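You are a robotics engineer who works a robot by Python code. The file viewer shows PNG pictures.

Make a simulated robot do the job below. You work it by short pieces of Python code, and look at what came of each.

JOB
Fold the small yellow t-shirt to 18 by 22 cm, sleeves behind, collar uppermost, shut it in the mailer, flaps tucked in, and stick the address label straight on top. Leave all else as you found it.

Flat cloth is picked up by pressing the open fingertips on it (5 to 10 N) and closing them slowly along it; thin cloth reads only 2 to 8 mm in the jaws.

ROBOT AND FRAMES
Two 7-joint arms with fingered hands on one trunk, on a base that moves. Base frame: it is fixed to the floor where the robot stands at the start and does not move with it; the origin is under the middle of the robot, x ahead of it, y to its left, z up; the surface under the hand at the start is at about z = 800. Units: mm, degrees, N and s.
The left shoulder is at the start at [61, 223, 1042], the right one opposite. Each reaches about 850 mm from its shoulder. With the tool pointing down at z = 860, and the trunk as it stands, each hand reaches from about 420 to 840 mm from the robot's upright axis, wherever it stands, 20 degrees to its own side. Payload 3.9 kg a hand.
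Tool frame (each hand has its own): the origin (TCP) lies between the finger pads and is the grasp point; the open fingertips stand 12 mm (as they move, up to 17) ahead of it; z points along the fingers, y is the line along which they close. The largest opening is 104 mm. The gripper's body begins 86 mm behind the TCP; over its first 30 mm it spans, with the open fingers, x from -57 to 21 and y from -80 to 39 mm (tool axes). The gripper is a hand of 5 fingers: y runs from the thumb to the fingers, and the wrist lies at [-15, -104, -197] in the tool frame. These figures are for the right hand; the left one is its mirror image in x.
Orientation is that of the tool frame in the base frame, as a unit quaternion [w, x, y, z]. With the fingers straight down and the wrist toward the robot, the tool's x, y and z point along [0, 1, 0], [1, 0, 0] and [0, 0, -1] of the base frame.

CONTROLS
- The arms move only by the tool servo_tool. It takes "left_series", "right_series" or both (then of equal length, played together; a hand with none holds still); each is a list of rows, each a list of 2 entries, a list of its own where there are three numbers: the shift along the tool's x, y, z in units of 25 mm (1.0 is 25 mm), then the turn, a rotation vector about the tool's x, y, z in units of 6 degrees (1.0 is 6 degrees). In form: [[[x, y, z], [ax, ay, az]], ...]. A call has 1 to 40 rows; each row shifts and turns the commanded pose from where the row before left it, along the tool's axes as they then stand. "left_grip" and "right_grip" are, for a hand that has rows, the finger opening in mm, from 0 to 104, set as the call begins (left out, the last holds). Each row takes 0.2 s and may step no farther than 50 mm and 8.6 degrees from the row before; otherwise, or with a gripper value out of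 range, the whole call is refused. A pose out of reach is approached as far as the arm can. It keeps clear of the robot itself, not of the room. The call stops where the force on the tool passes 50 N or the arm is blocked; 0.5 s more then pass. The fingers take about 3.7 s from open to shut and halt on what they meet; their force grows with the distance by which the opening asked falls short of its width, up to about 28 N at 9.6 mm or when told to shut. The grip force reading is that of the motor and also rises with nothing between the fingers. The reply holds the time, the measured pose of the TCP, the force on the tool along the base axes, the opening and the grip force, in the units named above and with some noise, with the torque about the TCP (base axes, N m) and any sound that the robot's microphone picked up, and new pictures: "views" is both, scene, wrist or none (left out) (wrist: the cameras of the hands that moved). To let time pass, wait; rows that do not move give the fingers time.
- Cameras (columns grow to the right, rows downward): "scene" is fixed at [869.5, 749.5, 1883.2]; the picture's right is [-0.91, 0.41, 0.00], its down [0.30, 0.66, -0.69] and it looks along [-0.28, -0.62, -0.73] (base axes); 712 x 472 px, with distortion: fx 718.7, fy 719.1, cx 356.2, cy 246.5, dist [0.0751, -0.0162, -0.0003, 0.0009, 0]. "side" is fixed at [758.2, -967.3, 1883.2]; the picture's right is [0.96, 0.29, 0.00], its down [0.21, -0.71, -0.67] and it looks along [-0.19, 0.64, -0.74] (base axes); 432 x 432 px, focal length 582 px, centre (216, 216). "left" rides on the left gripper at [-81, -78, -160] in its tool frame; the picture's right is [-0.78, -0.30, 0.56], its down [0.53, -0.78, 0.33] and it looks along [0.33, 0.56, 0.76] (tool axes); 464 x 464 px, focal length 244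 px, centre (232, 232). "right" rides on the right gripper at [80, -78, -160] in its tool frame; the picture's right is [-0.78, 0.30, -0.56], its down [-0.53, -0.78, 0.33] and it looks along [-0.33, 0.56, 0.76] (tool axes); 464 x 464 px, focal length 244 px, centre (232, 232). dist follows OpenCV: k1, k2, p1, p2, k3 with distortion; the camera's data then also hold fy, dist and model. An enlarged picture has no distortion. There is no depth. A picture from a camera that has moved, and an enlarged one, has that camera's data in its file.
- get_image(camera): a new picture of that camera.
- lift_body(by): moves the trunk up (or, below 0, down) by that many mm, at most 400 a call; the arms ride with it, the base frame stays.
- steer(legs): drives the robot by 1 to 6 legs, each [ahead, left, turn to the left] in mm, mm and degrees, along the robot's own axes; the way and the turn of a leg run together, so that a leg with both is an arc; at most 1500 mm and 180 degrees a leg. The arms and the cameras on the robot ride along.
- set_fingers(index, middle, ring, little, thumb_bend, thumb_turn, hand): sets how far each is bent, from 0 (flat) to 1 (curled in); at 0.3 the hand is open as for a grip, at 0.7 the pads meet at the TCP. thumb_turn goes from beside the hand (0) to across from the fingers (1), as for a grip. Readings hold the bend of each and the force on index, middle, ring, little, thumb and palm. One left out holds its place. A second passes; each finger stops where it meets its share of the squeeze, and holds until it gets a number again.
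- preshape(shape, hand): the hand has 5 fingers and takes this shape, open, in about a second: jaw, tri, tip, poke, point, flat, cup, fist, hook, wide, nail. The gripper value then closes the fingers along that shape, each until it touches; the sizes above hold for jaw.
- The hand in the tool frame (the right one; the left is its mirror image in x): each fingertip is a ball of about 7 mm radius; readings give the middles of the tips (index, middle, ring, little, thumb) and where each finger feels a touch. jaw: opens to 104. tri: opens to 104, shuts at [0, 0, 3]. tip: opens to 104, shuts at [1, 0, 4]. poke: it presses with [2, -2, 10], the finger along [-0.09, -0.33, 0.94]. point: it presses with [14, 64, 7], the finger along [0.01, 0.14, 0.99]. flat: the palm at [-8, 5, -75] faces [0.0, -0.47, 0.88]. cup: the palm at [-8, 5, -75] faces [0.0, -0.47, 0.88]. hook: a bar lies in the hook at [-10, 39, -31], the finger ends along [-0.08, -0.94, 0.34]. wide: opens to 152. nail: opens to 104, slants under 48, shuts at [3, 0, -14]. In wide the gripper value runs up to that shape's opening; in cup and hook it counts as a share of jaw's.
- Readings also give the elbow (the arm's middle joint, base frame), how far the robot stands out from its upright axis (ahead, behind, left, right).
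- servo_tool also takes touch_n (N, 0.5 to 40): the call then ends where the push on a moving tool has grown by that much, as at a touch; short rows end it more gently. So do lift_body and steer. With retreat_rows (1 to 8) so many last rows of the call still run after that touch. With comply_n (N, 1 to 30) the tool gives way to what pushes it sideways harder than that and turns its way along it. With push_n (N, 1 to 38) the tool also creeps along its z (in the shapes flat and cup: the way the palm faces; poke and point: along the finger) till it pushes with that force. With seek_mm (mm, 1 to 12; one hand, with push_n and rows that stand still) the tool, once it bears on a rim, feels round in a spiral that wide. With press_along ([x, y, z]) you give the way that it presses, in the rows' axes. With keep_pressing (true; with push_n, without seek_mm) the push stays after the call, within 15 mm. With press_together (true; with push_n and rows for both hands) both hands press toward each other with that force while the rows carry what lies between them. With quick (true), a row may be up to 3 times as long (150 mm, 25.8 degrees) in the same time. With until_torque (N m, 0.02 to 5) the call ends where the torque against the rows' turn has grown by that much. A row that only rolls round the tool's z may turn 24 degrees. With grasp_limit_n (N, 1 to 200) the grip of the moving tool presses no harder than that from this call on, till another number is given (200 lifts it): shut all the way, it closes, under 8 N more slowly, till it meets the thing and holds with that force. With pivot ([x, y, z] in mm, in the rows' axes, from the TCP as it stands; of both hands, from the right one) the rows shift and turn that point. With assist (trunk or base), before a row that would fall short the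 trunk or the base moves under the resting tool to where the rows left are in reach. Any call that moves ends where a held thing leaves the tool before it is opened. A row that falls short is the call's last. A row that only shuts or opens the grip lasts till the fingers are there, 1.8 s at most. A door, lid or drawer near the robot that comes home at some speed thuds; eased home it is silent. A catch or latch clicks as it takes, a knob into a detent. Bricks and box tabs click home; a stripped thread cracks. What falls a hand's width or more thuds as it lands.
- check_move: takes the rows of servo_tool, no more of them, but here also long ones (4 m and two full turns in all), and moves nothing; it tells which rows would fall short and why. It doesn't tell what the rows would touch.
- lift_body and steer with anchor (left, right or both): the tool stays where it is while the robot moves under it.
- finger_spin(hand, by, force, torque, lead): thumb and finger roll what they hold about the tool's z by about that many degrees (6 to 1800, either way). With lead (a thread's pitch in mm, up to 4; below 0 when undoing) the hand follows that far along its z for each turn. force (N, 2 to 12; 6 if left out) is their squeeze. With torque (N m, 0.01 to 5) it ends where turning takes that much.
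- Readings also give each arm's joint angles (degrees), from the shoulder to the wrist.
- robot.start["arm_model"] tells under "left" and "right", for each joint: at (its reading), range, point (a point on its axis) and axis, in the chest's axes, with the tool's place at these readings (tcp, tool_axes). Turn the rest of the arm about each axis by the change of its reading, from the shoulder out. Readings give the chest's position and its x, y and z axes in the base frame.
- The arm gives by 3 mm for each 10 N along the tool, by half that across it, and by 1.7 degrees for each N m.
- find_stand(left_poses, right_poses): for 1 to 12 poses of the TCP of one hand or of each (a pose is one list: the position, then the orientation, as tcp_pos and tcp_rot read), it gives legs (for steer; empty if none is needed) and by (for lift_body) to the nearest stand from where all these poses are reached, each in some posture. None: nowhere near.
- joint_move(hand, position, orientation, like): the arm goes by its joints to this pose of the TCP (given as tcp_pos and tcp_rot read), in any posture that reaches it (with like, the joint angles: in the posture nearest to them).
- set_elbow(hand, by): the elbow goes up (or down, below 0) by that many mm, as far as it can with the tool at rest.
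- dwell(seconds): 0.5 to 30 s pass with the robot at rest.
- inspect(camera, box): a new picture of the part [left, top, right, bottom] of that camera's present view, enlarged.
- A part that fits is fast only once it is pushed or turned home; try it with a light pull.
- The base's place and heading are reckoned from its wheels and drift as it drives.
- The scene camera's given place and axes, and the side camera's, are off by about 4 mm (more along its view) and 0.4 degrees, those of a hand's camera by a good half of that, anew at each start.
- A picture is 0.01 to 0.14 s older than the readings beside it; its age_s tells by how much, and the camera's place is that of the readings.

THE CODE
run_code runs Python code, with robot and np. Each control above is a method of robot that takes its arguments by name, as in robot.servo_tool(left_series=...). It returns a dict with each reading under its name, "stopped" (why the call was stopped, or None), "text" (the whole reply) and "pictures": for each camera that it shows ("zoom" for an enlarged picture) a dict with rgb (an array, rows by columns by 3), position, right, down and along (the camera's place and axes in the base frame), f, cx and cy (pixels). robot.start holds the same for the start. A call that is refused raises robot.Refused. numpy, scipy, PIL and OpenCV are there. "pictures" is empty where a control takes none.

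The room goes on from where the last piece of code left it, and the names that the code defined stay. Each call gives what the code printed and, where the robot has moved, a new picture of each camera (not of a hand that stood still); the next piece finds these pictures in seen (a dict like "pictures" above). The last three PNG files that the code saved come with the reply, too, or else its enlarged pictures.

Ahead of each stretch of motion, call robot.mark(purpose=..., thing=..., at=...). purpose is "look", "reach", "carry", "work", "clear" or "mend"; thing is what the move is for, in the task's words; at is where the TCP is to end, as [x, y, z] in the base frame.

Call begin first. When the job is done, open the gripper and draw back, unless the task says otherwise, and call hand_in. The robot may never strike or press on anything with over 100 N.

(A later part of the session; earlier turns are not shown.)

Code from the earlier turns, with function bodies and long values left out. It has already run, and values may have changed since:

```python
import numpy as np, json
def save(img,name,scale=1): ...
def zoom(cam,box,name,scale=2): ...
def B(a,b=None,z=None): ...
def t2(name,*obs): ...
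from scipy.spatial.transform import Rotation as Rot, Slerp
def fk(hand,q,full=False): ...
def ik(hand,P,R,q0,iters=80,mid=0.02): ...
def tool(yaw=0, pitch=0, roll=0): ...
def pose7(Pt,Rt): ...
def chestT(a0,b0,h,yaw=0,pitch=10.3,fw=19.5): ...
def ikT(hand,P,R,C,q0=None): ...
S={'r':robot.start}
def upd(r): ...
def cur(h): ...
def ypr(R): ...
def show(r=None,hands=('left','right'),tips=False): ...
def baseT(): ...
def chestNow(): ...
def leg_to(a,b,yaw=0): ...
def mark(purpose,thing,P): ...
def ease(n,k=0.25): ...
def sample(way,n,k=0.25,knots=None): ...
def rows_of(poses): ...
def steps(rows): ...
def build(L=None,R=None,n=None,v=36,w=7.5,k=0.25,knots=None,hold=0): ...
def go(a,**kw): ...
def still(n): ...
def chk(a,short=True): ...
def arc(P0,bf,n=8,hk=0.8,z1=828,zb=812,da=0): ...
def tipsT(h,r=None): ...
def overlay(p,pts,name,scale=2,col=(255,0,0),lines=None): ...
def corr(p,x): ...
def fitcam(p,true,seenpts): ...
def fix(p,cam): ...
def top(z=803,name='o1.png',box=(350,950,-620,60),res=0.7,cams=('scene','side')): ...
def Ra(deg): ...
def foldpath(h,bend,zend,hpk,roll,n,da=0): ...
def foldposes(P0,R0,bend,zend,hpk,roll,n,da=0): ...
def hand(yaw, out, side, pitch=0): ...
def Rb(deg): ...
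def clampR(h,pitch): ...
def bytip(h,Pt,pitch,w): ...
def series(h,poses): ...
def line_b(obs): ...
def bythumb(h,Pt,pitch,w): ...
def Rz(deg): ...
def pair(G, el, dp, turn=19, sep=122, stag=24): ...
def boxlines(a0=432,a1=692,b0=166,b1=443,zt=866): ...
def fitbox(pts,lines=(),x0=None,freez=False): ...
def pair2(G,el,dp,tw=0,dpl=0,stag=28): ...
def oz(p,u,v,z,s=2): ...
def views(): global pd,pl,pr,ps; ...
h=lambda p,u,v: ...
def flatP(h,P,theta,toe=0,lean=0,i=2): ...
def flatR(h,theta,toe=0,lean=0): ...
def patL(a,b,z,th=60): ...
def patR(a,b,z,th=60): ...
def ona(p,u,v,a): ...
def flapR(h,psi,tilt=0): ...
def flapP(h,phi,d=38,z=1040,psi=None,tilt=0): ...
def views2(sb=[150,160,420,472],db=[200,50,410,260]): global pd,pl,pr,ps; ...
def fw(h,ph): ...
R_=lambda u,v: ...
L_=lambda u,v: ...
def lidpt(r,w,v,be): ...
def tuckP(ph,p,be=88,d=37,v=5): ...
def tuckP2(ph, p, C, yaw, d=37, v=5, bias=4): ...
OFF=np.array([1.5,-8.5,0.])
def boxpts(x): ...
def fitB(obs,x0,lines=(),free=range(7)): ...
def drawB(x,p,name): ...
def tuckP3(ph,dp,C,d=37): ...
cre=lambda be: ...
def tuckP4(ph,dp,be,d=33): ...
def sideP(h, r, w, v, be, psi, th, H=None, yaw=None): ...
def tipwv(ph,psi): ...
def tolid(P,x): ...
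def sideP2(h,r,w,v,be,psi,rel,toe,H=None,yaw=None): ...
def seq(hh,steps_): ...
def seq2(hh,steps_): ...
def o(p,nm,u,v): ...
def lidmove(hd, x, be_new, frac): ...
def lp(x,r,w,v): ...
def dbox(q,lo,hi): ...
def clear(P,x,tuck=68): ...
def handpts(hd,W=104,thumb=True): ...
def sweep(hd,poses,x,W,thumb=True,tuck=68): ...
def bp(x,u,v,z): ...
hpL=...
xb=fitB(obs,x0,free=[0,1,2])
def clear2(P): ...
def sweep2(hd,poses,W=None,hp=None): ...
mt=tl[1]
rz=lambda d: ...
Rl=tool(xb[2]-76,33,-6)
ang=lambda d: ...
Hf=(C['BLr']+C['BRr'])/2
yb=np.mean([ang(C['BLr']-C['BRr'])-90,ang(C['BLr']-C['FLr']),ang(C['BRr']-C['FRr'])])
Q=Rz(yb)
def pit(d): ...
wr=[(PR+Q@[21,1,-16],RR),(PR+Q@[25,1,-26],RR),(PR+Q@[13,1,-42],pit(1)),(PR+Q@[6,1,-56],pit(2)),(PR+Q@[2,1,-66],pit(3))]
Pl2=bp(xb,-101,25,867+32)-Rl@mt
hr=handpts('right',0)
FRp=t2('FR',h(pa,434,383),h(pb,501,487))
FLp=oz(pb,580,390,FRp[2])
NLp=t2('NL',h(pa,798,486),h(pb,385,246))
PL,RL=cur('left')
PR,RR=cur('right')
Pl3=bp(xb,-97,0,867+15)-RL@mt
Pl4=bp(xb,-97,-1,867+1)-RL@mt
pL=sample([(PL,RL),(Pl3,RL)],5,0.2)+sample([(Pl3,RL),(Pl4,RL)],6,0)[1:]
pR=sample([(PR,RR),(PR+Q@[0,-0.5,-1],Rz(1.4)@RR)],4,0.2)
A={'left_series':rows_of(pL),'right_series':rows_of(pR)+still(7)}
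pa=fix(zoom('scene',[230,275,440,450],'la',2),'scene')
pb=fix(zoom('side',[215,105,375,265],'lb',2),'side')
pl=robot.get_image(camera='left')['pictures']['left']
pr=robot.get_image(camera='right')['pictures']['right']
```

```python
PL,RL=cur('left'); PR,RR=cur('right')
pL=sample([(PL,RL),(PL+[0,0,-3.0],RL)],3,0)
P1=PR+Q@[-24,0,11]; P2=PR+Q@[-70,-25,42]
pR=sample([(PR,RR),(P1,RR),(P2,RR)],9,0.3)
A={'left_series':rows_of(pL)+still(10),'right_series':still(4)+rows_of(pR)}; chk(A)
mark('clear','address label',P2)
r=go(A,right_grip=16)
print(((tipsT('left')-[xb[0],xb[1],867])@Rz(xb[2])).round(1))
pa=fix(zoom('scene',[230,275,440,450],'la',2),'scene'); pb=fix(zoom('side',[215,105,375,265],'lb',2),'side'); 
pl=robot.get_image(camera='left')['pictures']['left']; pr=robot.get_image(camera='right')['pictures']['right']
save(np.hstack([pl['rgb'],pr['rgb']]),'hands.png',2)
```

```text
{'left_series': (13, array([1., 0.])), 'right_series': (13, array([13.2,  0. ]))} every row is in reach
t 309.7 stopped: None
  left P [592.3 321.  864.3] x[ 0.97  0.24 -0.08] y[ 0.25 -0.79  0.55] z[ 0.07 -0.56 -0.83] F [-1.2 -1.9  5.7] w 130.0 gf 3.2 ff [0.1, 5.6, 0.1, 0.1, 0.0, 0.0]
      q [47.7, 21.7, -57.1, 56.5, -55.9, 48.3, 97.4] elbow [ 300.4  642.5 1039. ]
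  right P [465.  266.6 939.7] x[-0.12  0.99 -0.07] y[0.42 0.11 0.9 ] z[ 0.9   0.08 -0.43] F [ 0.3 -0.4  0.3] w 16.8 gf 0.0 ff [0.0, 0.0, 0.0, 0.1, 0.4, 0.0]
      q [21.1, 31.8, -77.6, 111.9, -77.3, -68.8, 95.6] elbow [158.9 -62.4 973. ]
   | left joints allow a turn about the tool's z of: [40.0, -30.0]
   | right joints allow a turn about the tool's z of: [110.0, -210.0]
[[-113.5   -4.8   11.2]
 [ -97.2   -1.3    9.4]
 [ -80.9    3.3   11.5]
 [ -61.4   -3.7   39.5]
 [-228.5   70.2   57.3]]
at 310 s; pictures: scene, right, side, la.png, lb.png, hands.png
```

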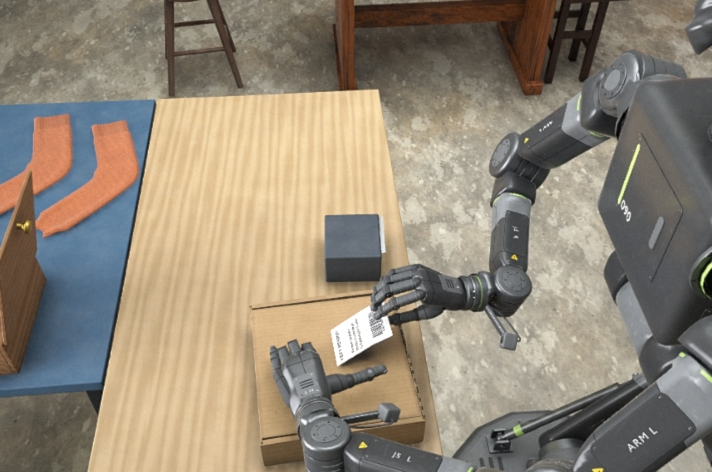

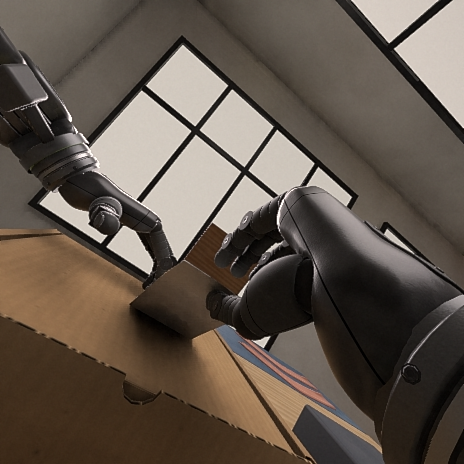

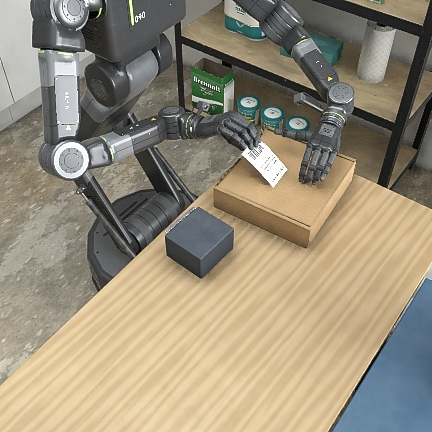

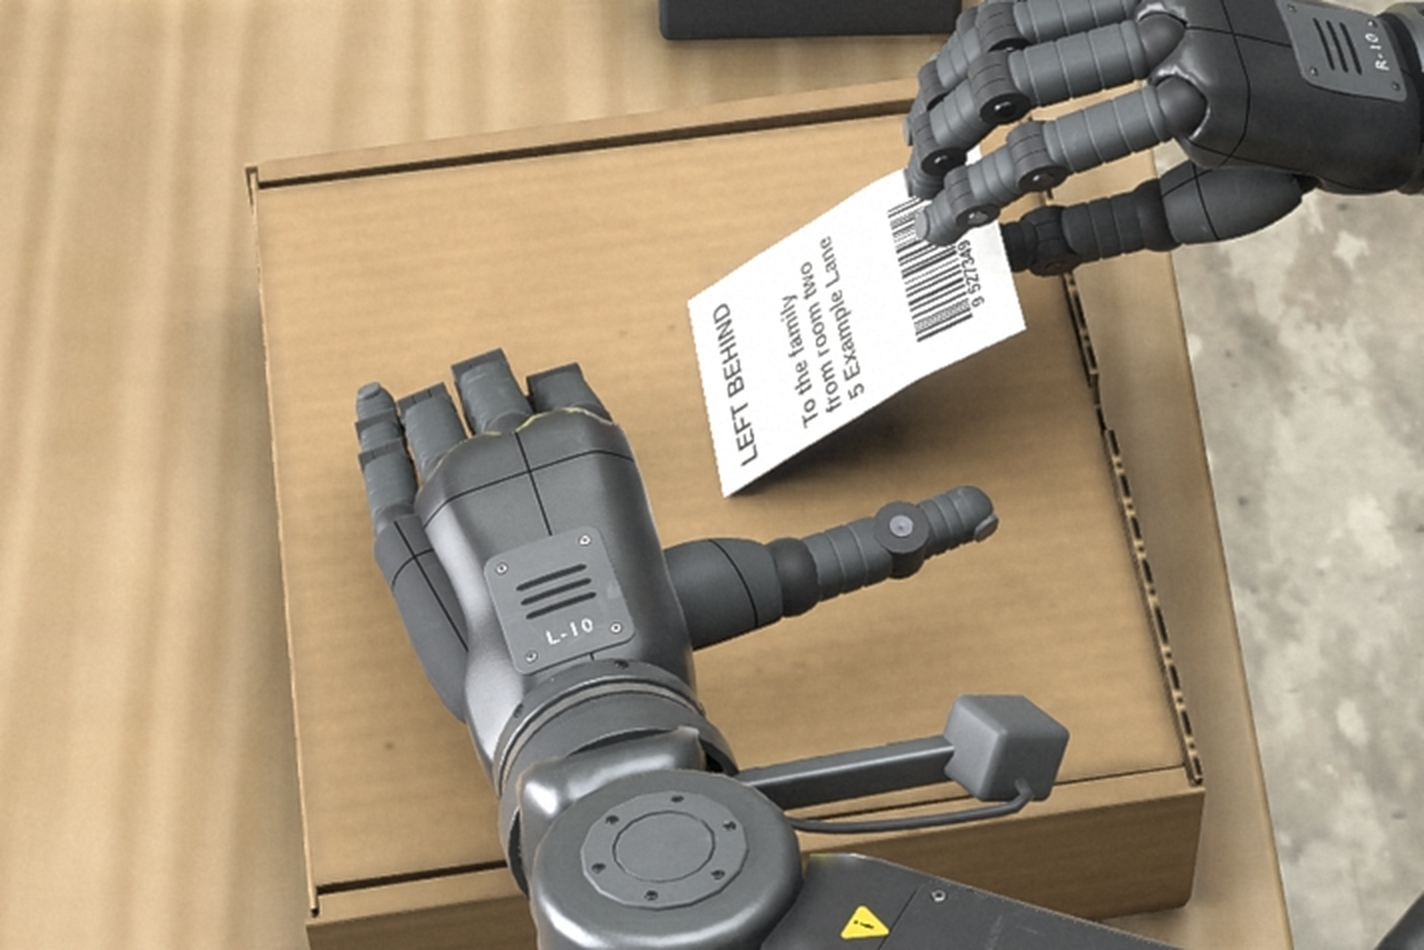

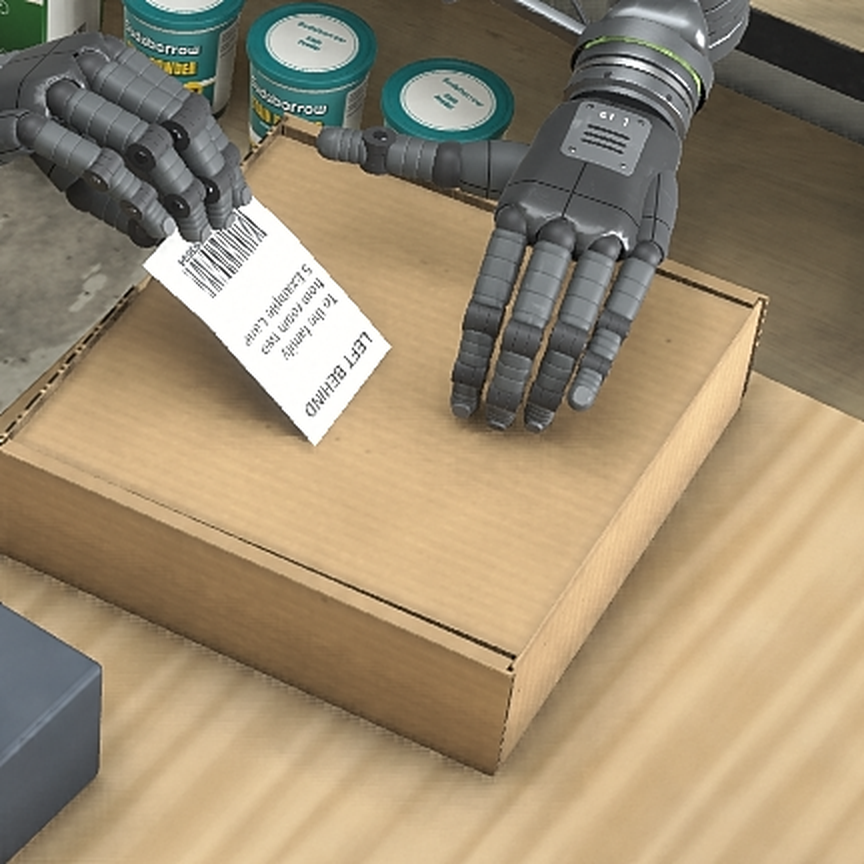

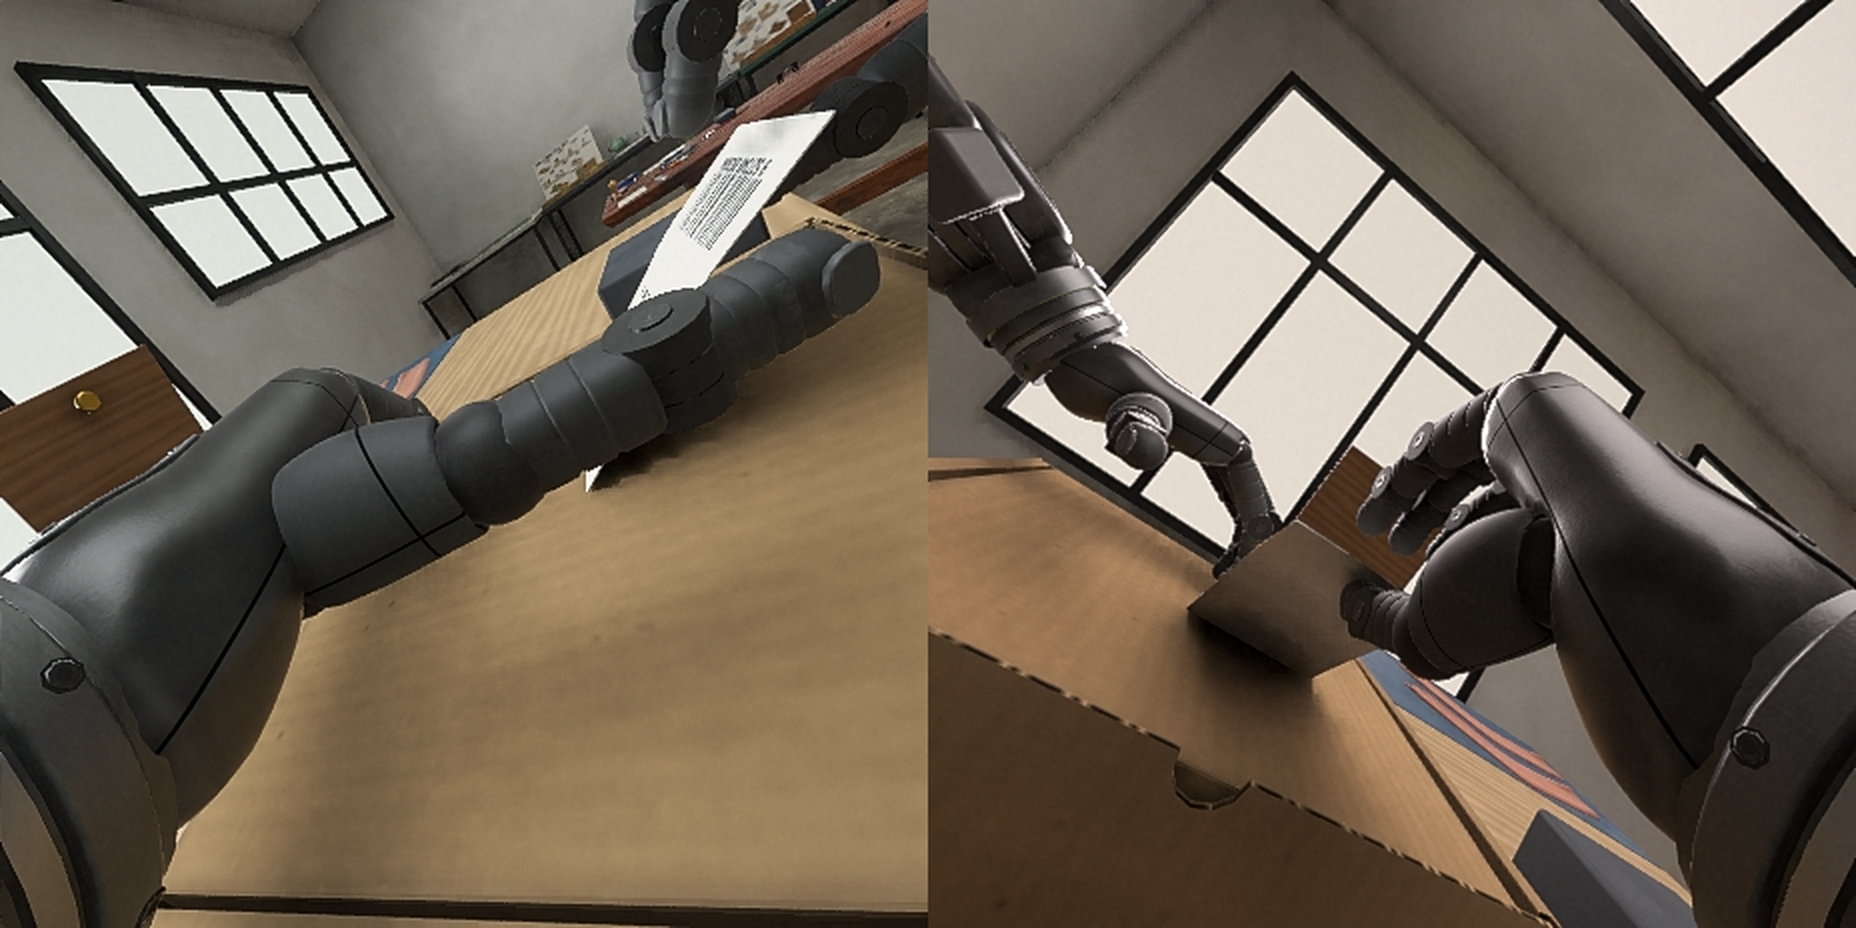

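```python
r_=robot.get_image(camera='right'); print([k for k in r_.keys()])
print({k:v for k,v in S['r'].items() if k.startswith('right') and k not in ('right_tcp_pos','right_tcp_rot')})
C={}
for nm,a_,b_ in [('BRr',(245,168),(512,672)),('BLr',(307,921),(769,297)),('FLr',(1205,788),(283,115)),('FL',(725,496),(392,347)),('FR',(688,301),(315,445)),('NL',(1026,329),(247,188))]:
    C[nm]=t2(nm,h(pa,*a_),h(pb,*b_))
Hf=(C['BLr']+C['BRr'])/2; yb=np.mean([ang(C['BLr']-C['BRr'])-90,ang(C['BLr']-C['FLr'])]); print(Hf,yb,ang(C['BLr']-C['BRr'])-90,ang(C['BLr']-C['FLr']))
PR,RR=cur('right')
plh=dict(pl); plh['position']=np.array(pl['position'])-(B(OFF)-B([0,0,0])); prh=dict(pr); prh['position']=np.array(pr['position'])-(B(OFF)-B([0,0,0]))
C['NL2']=t2('NL',h(pa,1026,329),h(plh,835,110),h(prh,1297-928,520)); C['NR']=t2('NR',h(pb,143,263),h(plh,738,125))
for nm in ('FL','FR','NL','NL2','NR'): print(nm,'box',((C[nm]-Hf)@Rz(yb)).round(1),'tool',((C[nm]+OFF-PR)@RR).round(1))
zoom('right',[150,230,270,350],'rz',2); zoom('left',[330,20,464,154],'lz',2)
```

```text
['stopped', 'text', 'taken', 'pictures']
{'right_contact_force': [0.1, -0.5, 0.3], 'right_torque': [0.0, 0.03, 0.08], 'right_width': 16.8, 'right_gripper_force': 0.0, 'right_shape': 'jaw', 'right_bend': [0.64, 0.64, 0.64, 0.64, 0.63, 1.0], 'right_finger forces': [0.0, 0.0, 0.0, 0.1, 0.4, 0.0], 'right_fingertips': [[6.6, 15.5, 4.2], [-11.5, 14.9, 4.0], [-27.5, 15.6, -0.3], [-41.8, 18.2, -12.2], [0.7, -17.6, 3.1]], 'right_touch': [None, None, None, None, [0.4, -9.9, 4.2]], 'right_joint angles': [21.1, 31.8, -77.6, 111.9, -77.3, -68.8, 95.6], 'right_elbow': [128.0, -113.0, 973.0], "right joints allow a turn about the tool's z of": [110.0, -210.0]}
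BRr T [693.6 176.5 869.3] err [0.1, 0.1]
BLr T [670.4 452.1 869.5] err [1.1, 1.1]
FLr T [410.5 429.1 868. ] err [0.6, 0.6]
FL T [544.2 317.6 868. ] err [1.2, 1.2]
FR T [551.  241.8 867.9] err [0.6, 0.6]
NL T [457.4 309.8 929.8] err [7.1, 7.1]
[682.  314.3 869.4] 4.9270625455306645 4.8069823437206765 5.0471427473406525
NL T [449.  311.8 933.4] err [3.1, 2.6, 2.7]
NR T [455.6 236.6 933.3] err [2.3, 2.3]
FL box [-137.1   15.1   -1.4] tool [ 37.2 -26.2 106.7]
FR box [-136.7  -60.9   -1.5] tool [-38.6 -31.7 106.9]
NL box [-224.2   14.8   60.4] tool [35.7 -7.7  1.5]
NL2 box [-232.4   17.5   64. ] tool [38.5 -7.7 -7.4]
NR box [-232.2  -58.    63.9] tool [-36.8 -13.3  -7.3]
at 310 s; pictures: rz.png, lz.png
```

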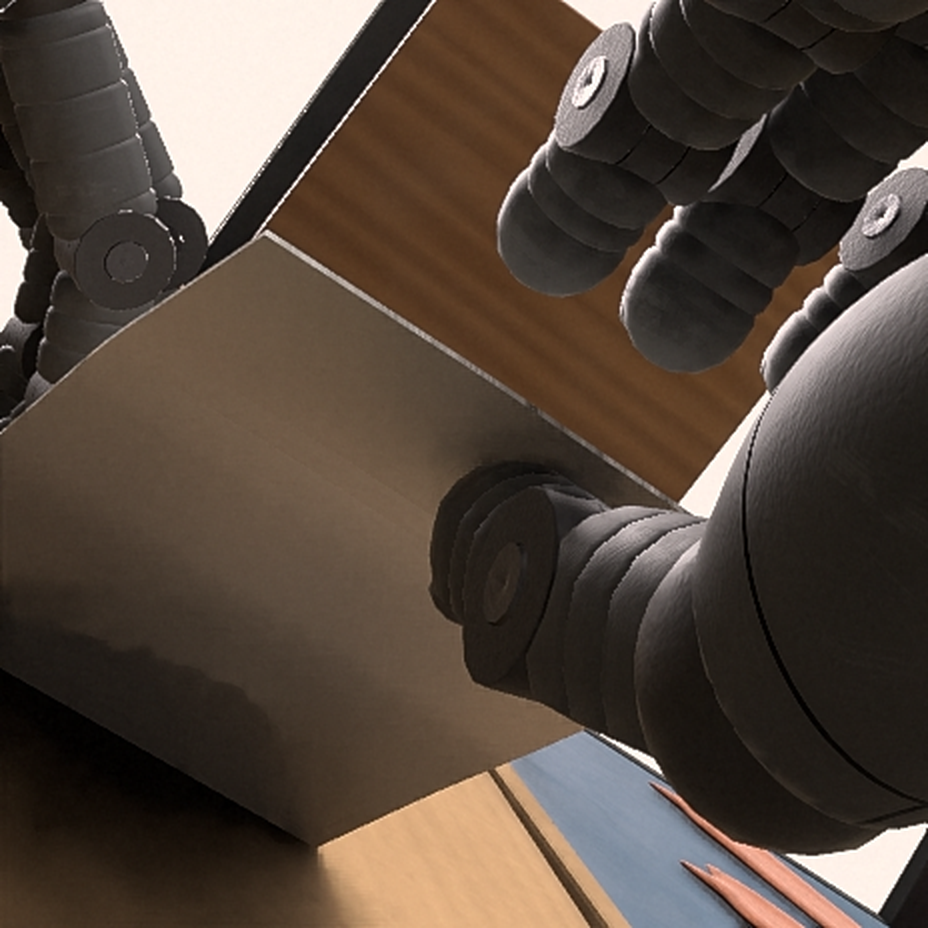

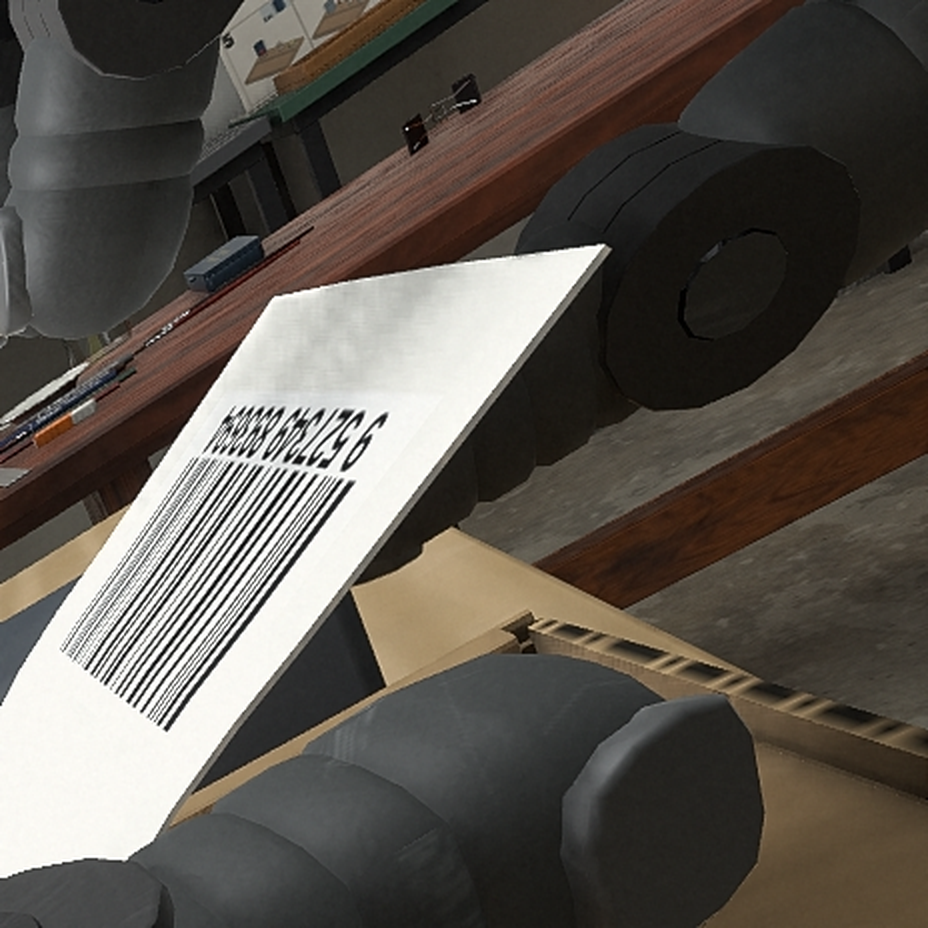

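```python
PL,RL=cur('left'); PR,RR=cur('right'); Q=Rz(yb)
xb=np.array([*(Hf+OFF-Q@[1,0,0])[:2],yb,0,90,90,90]); print(xb, ((PR-[xb[0],xb[1],867])@Q).round(1))
wr=[(PR+Q@[12,2,20],RR),(PR+Q@[36,10,42],RR)]
pR=sample([(PR,RR)]+wr,8,0.3)
Pl2=bp(xb,-100,70,867+36)-RL@mt
pL=sample([(PL,RL),(PL+Q@[0,6,14],RL),(Pl2,RL)],6,0.3)
A={'right_series':rows_of(pR)+still(1),'left_series':still(3)+rows_of(pL)}; chk(A)
mark('mend','address label',pR[-1][0])
r=go(A)
print({k:v for k,v in S['r'].items() if 'touch' in k})
pa=fix(zoom('scene',[240,275,450,450],'la',2),'scene'); pb=fix(zoom('side',[205,105,365,265],'lb',2),'side'); 
pl=robot.get_image(camera='left')['pictures']['left']; pr=robot.get_image(camera='right')['pictures']['right']
save(np.hstack([pl['rgb'],pr['rgb']]),'hands.png',2)
```

```text
[682.5 305.7   4.9   0.   90.   90.   90. ] [-220.1  -20.3   72.7]
{'right_series': (9, array([9.4, 0. ])), 'left_series': (9, array([21.4,  0. ]))} every row is in reach
t 312.7 stopped: None
  left P [559.6 392.2 887.6] x[ 0.96  0.25 -0.09] y[ 0.26 -0.8   0.55] z[ 0.07 -0.55 -0.83] F [-0.4 -0.   0.2] w 130.0 gf 0.2 ff [0.1, 0.0, 0.1, 0.1, 0.0, 0.1]
      q [44.2, 35.6, -56.0, 71.8, -54.2, 48.5, 101.7] elbow [ 264.6  714.6 1051. ]
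  right P [500.3 280.  982.4] x[-0.12  0.99 -0.07] y[0.42 0.11 0.9 ] z[ 0.9   0.08 -0.43] F [ 0.3 -0.8  0.1] w 16.8 gf 0.1 ff [0.0, 0.0, 0.1, 0.0, 0.5, 0.0]
      q [25.6, 29.2, -73.4, 114.0, -69.0, -65.8, 88.3] elbow [184.2 -50.  977. ]
   | left joints allow a turn about the tool's z of: [360.0, -30.0]
   | right joints allow a turn about the tool's z of: [90.0, -200.0]
{'right_touch': [None, None, None, None, [-0.7, -10.2, 4.2]]}
at 313 s; pictures: scene, right, left, side, la.png, lb.png, hands.png
```

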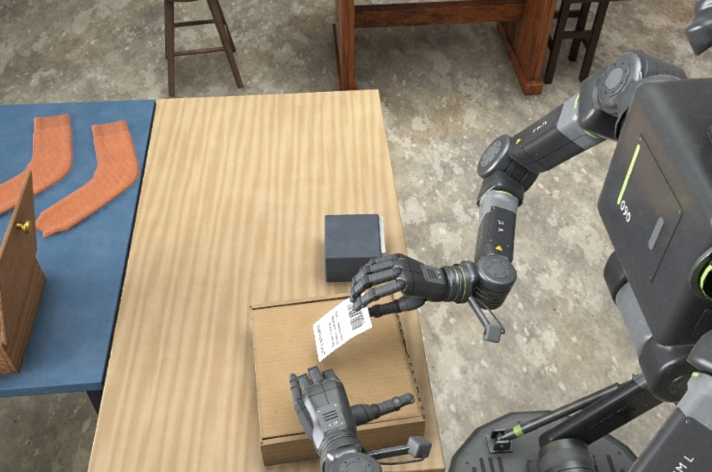

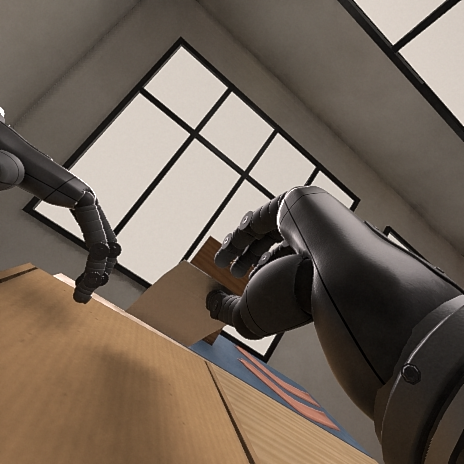

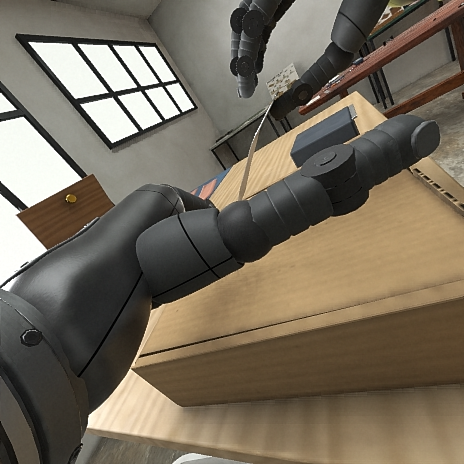

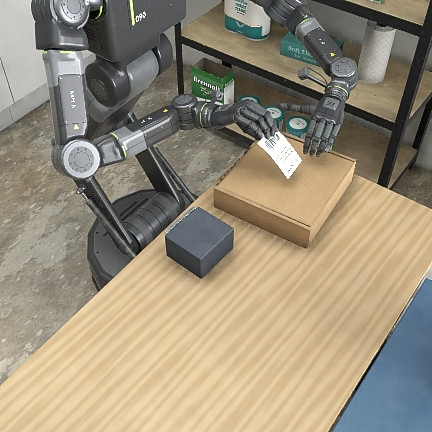

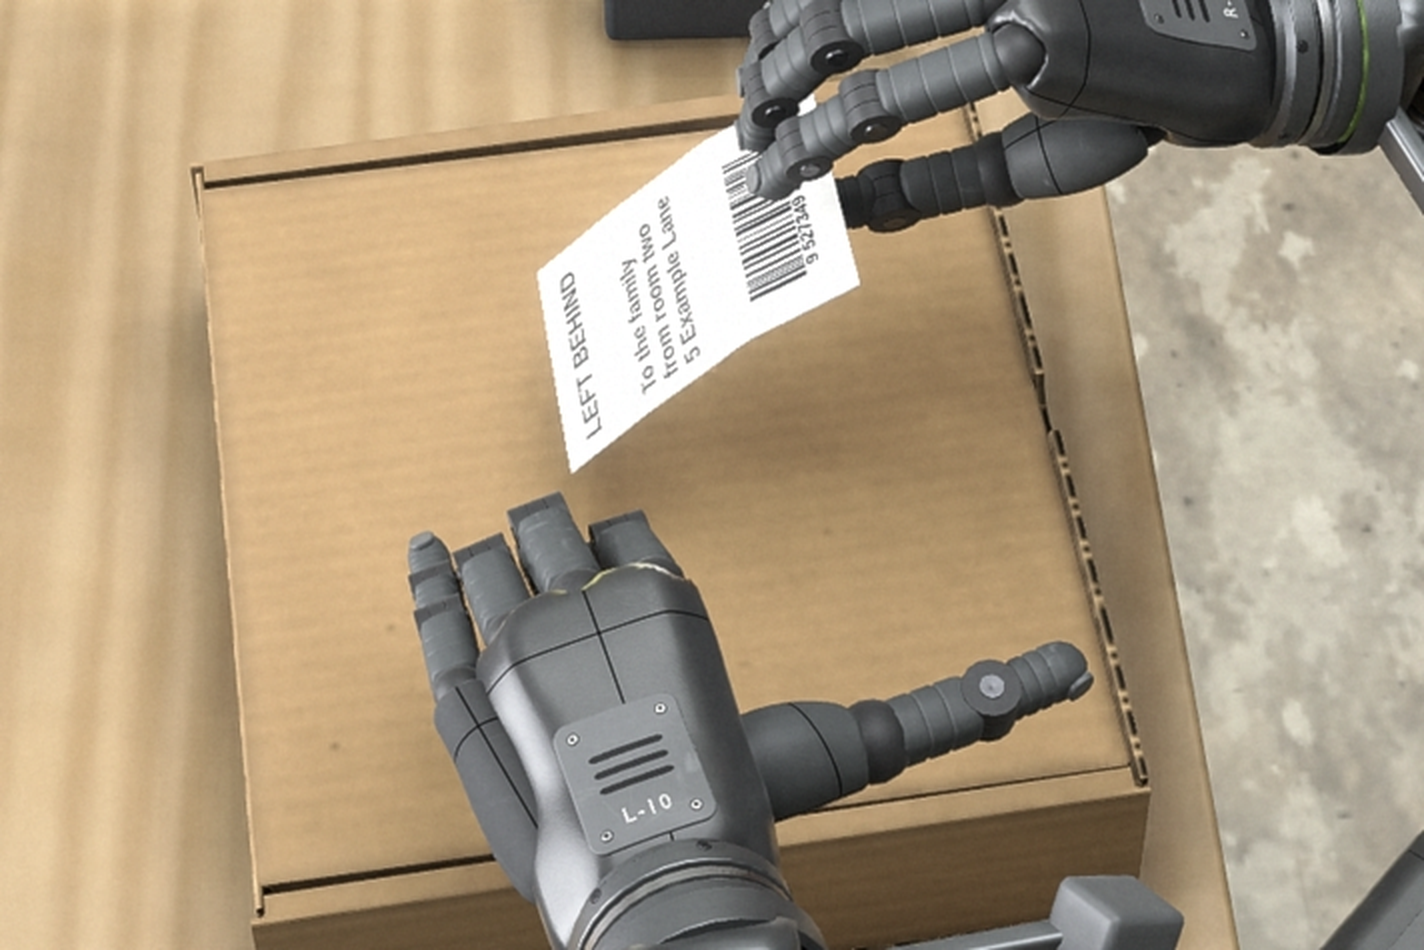

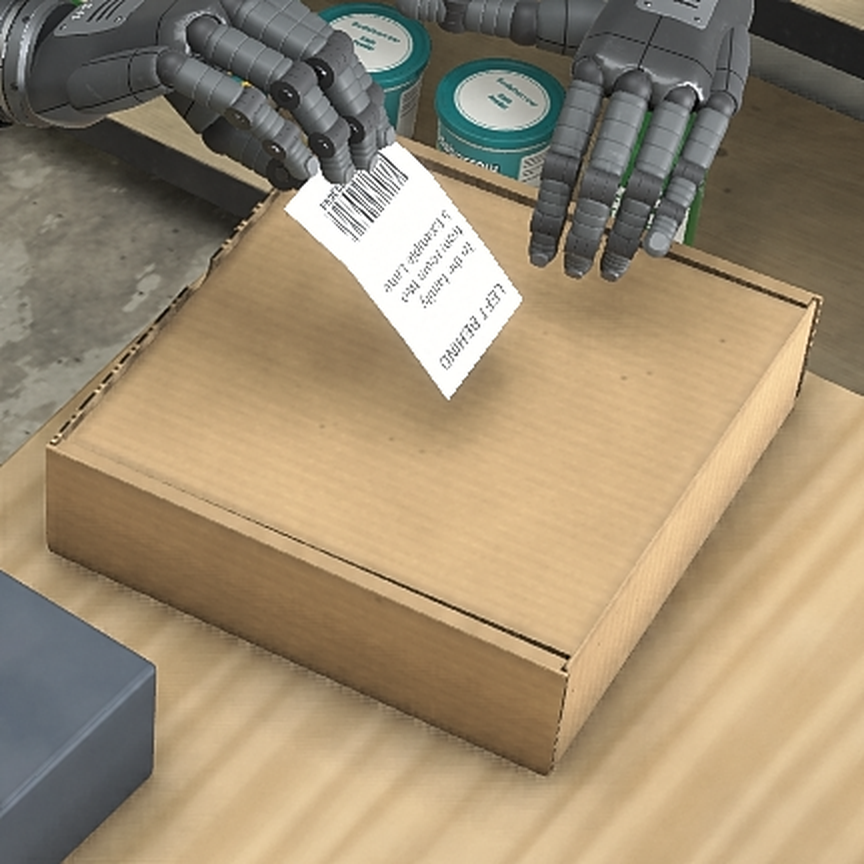

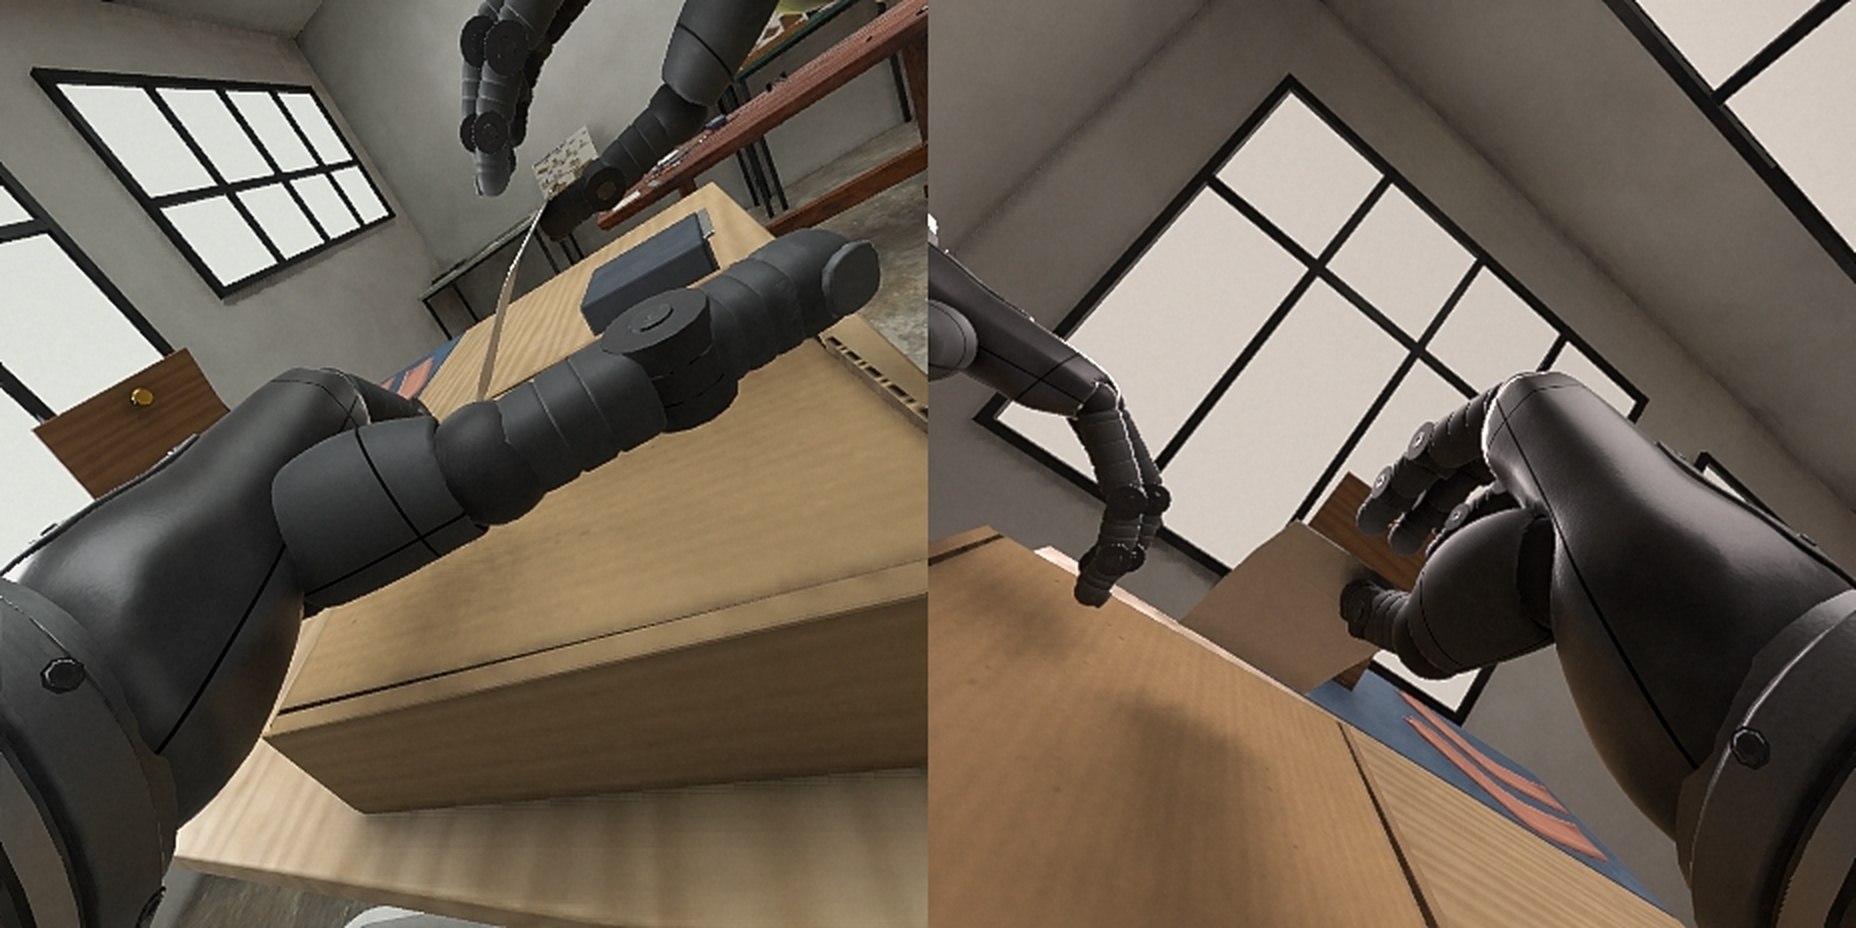

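```python
PL,RL=cur('left'); PR,RR=cur('right')
for nm,a_,b_ in [('BRr',(191,168),(566,672)),('BLr',(253,921),(823,297)),('FL',(572,473),(523,299)),('FR',(537,272),(448,400)),('H1R',(683,156),(340,260))]:
    C[nm]=t2(nm,h(pa,*a_),h(pb,*b_))
plh=dict(pl); plh['position']=np.array(pl['position'])-(B(OFF)-B([0,0,0])); prh=dict(pr); prh['position']=np.array(pr['position'])-(B(OFF)-B([0,0,0]))
C['NL']=t2('NL',h(pa,860,285),h(prh,1297-928,520)); C['H1L']=t2('H1L',h(pa,750,339),h(prh,1257-928,550),h(plh,510,270))
for nm in ('FL','FR','H1L','H1R','NL'): print(nm,'box',((C[nm]-Hf)@Rz(yb)).round(1),'tool',((C[nm]+OFF-PR)@RR).round(1))
print('far edge',ang(C['FL']-C['FR'])-90-yb, ((PR-OFF-Hf)@Rz(yb)).round(1))
print(((tipsT('right')-OFF-Hf)@Rz(yb)).round(1))
```

```text
BRr T [693.5 176.6 869.3] err [0.0, 0.0]
BLr T [670.3 452.1 869.4] err [1.2, 1.2]
FL T [573.5 331.4 904.1] err [1.0, 1.0]
FR T [581.  255.1 903.7] err [0.7, 0.7]
H1R T [528.3 252.5 957. ] err [5.7, 5.7]
NL T [486.6 324.5 975.3] err [2.3, 2.3]
H1L T [514.1 326.8 959. ] err [4.5, 4.1, 5.8]
FL box [-106.7   26.3   34.7] tool [ 39.  -34.5 104.1]
FR box [-105.7  -50.3   34.3] tool [-37.5 -40.3 105.1]
H1L box [-166.2   26.9   89.6] tool [ 37.7 -10.4  26.7]
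H1R box [-158.4  -48.4   87.6] tool [-37.5 -14.6  34.6]
NL box [-193.8   26.9  105.9] tool [37.6 -7.5 -5.1]
far edge 0.7204736981189042 [-184.7  -10.   113. ]
[[-174.5   -2.2  124.7]
 [-174.4  -20.3  125.5]
 [-177.4  -36.2  129.1]
 [-186.6  -50.3  137.5]
 [-189.5  -10.6   95.8]]
at 313 s; pictures: none, as the robot has not moved
```

```python
Q=Rz(yb); H0=Hf+OFF; fb=lambda u,v,z:H0+Q@np.array([u,v,z])
h1=np.array([0.,-12.5,30.6]); R0=Rz(-0.6)@RR
def pit2(d): return Rot.from_rotvec(np.radians(d)*(Q@[0,1,0])).as_matrix()@R0
print(pit2(19)[:,2])
wr=[(fb(-133,-1,66)-R0@h1,R0)]
for ph in (44,33,22,11,0):
    R_=pit2(19*(44-ph)/44); wr.append((fb(-73-76*np.cos(np.radians(ph)),0,-0.5+76*np.sin(np.radians(ph)))-R_@h1,R_))
pR=sample([(PR,RR)]+wr,17,0.2)
Rl2=tool(yb-76,33,-3)
tl2=np.array([[-5.3,30.1,3.9],[10.5,29.2,5.0],[27.9,30.8,0.2]]); print((tl2@Rl2.T)[:,2].round(1),(tl2@RL.T)[:,2].round(1))
Pl2=fb(-119,24,20)-Rl2@mt
pL=sample([(PL,RL),(fb(-112,40,30)-Rl2@mt,Rl2),(Pl2,Rl2)],7,0.3)
A={'right_series':rows_of(pR)+still(2),'left_series':still(12)+rows_of(pL)}; chk(A)
hr=handpts('right',16.8); hr=np.vstack([hr,[[6.6,33,-13,9],[-11,35,-13,9]]]); b_=hr[:,:3]@pR[-1][1].T+pR[-1][0]
xs=xb.copy(); print((clear2(b_)[:,0]-hr[:,3]).round(0))
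hl=np.vstack([hpL,[[-6,40,-14,9],[-6,43,-26,9]]]); a_=hl[:,:3]@Rl2.T+Pl2-[0,0,14]
d=np.linalg.norm(a_[:,None]-b_[None],axis=2)-hl[:,3:4]-hr[:,3][None]; print(d.min(),np.unravel_index(d.argmin(),d.shape))
print(((pR[-1][0]-H0)@Q).round(1))
```

```text
[ 0.7  0.1 -0.7]
[13.4 11.3 15.4] [13.6 10.8 14.2]
{'right_series': (19, array([9.8, 2.3])), 'left_series': (19, array([10.5,  1.2]))} every row is in reach
[ 32.  33.  37.  49.  74.  85.  95. 100.  85.  88. 105.  84.  11.  20.
  35.  55.  58.]
6.037959578876414 (np.int64(14), np.int64(0))
[-162.2    1.2   29.8]
at 313 s; pictures: scene, side
```

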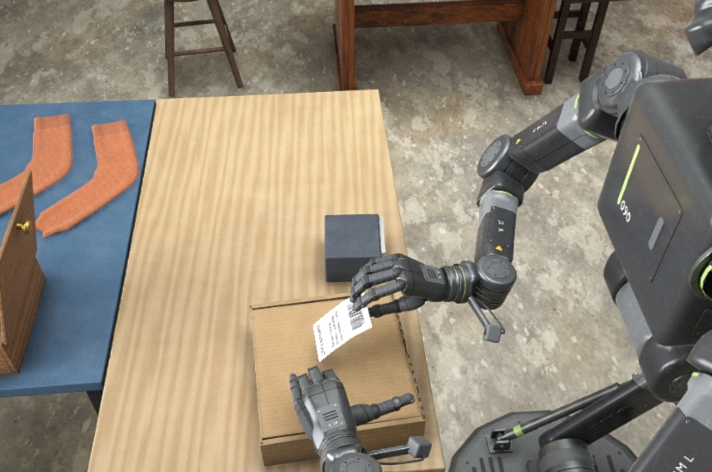

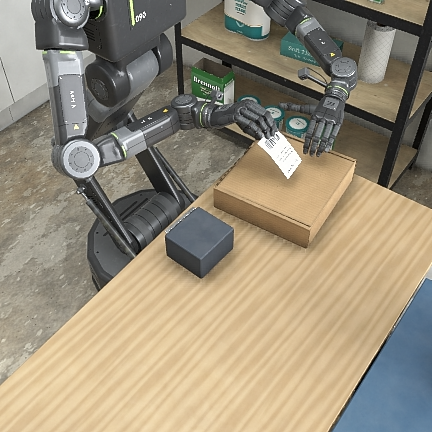

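```python
Pl2=fb(-118,25,20)-Rl2@mt
pL=sample([(PL,RL),(fb(-110,42,30)-Rl2@mt,Rl2),(Pl2,Rl2)],7,0.3)
A={'right_series':rows_of(pR)+still(2),'left_series':still(12)+rows_of(pL)}
mark('mend','address label',pR[-1][0])
r=go(A)
print({k:v for k,v in S['r'].items() if 'touch' in k})
print(((tipsT('left')-H0)@Q).round(1)); print(((tipsT('right')-H0)@Q).round(1))
pa=fix(zoom('scene',[240,275,450,450],'la',2),'scene'); pb=fix(zoom('side',[235,130,335,230],'lb',2),'side'); 
pl=robot.get_image(camera='left')['pictures']['left']; pr=robot.get_image(camera='right')['pictures']['right']
save(np.hstack([pl['rgb'],pr['rgb']]),'hands.png',2)
```

```text
t 316.9 stopped: None
  left P [544.3 343.5 875.3] x[ 0.95  0.3  -0.05] y[ 0.27 -0.8   0.54] z[ 0.12 -0.53 -0.84] F [-0.5  0.1  0.1] w 130.0 gf 0.0 ff [0.0, 0.1, 0.0, 0.1, 0.0, 0.0]
      q [42.6, 34.0, -60.3, 79.0, -60.0, 36.3, 106.7] elbow [ 261.9  707.2 1040. ]
  right P [521.3 293.2 899.3] x[-0.13  0.99 -0.06] y[0.69 0.13 0.71] z[ 0.71  0.06 -0.7 ] F [-0.   0.3  0.4] w 16.8 gf 0.0 ff [0.0, 0.1, 0.1, 0.0, 0.3, 0.1]
      q [27.5, 25.0, -71.9, 106.8, -47.5, -63.7, 81.4] elbow [197.5 -28.1 973. ]
   | left joints allow a turn about the tool's z of: [270.0, -20.0]
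   | right joints allow a turn about the tool's z of: [80.0, -120.0]
{'right_touch': [None, None, None, None, [0.2, -9.8, 2.2]]}
[[-134.3   21.7   19.2]
 [-117.5   24.7   20. ]
 [-101.9   30.6   20.7]
 [ -83.1   23.5   49.2]
 [-252.7   92.4   63.3]]
[[-149.2    9.    37.6]
 [-148.9   -9.1   38.4]
 [-150.7  -25.    42.8]
 [-156.8  -39.    53.7]
 [-172.8    0.7   15.2]]
at 317 s; pictures: scene, right, left, side, la.png, lb.png, hands.png
```

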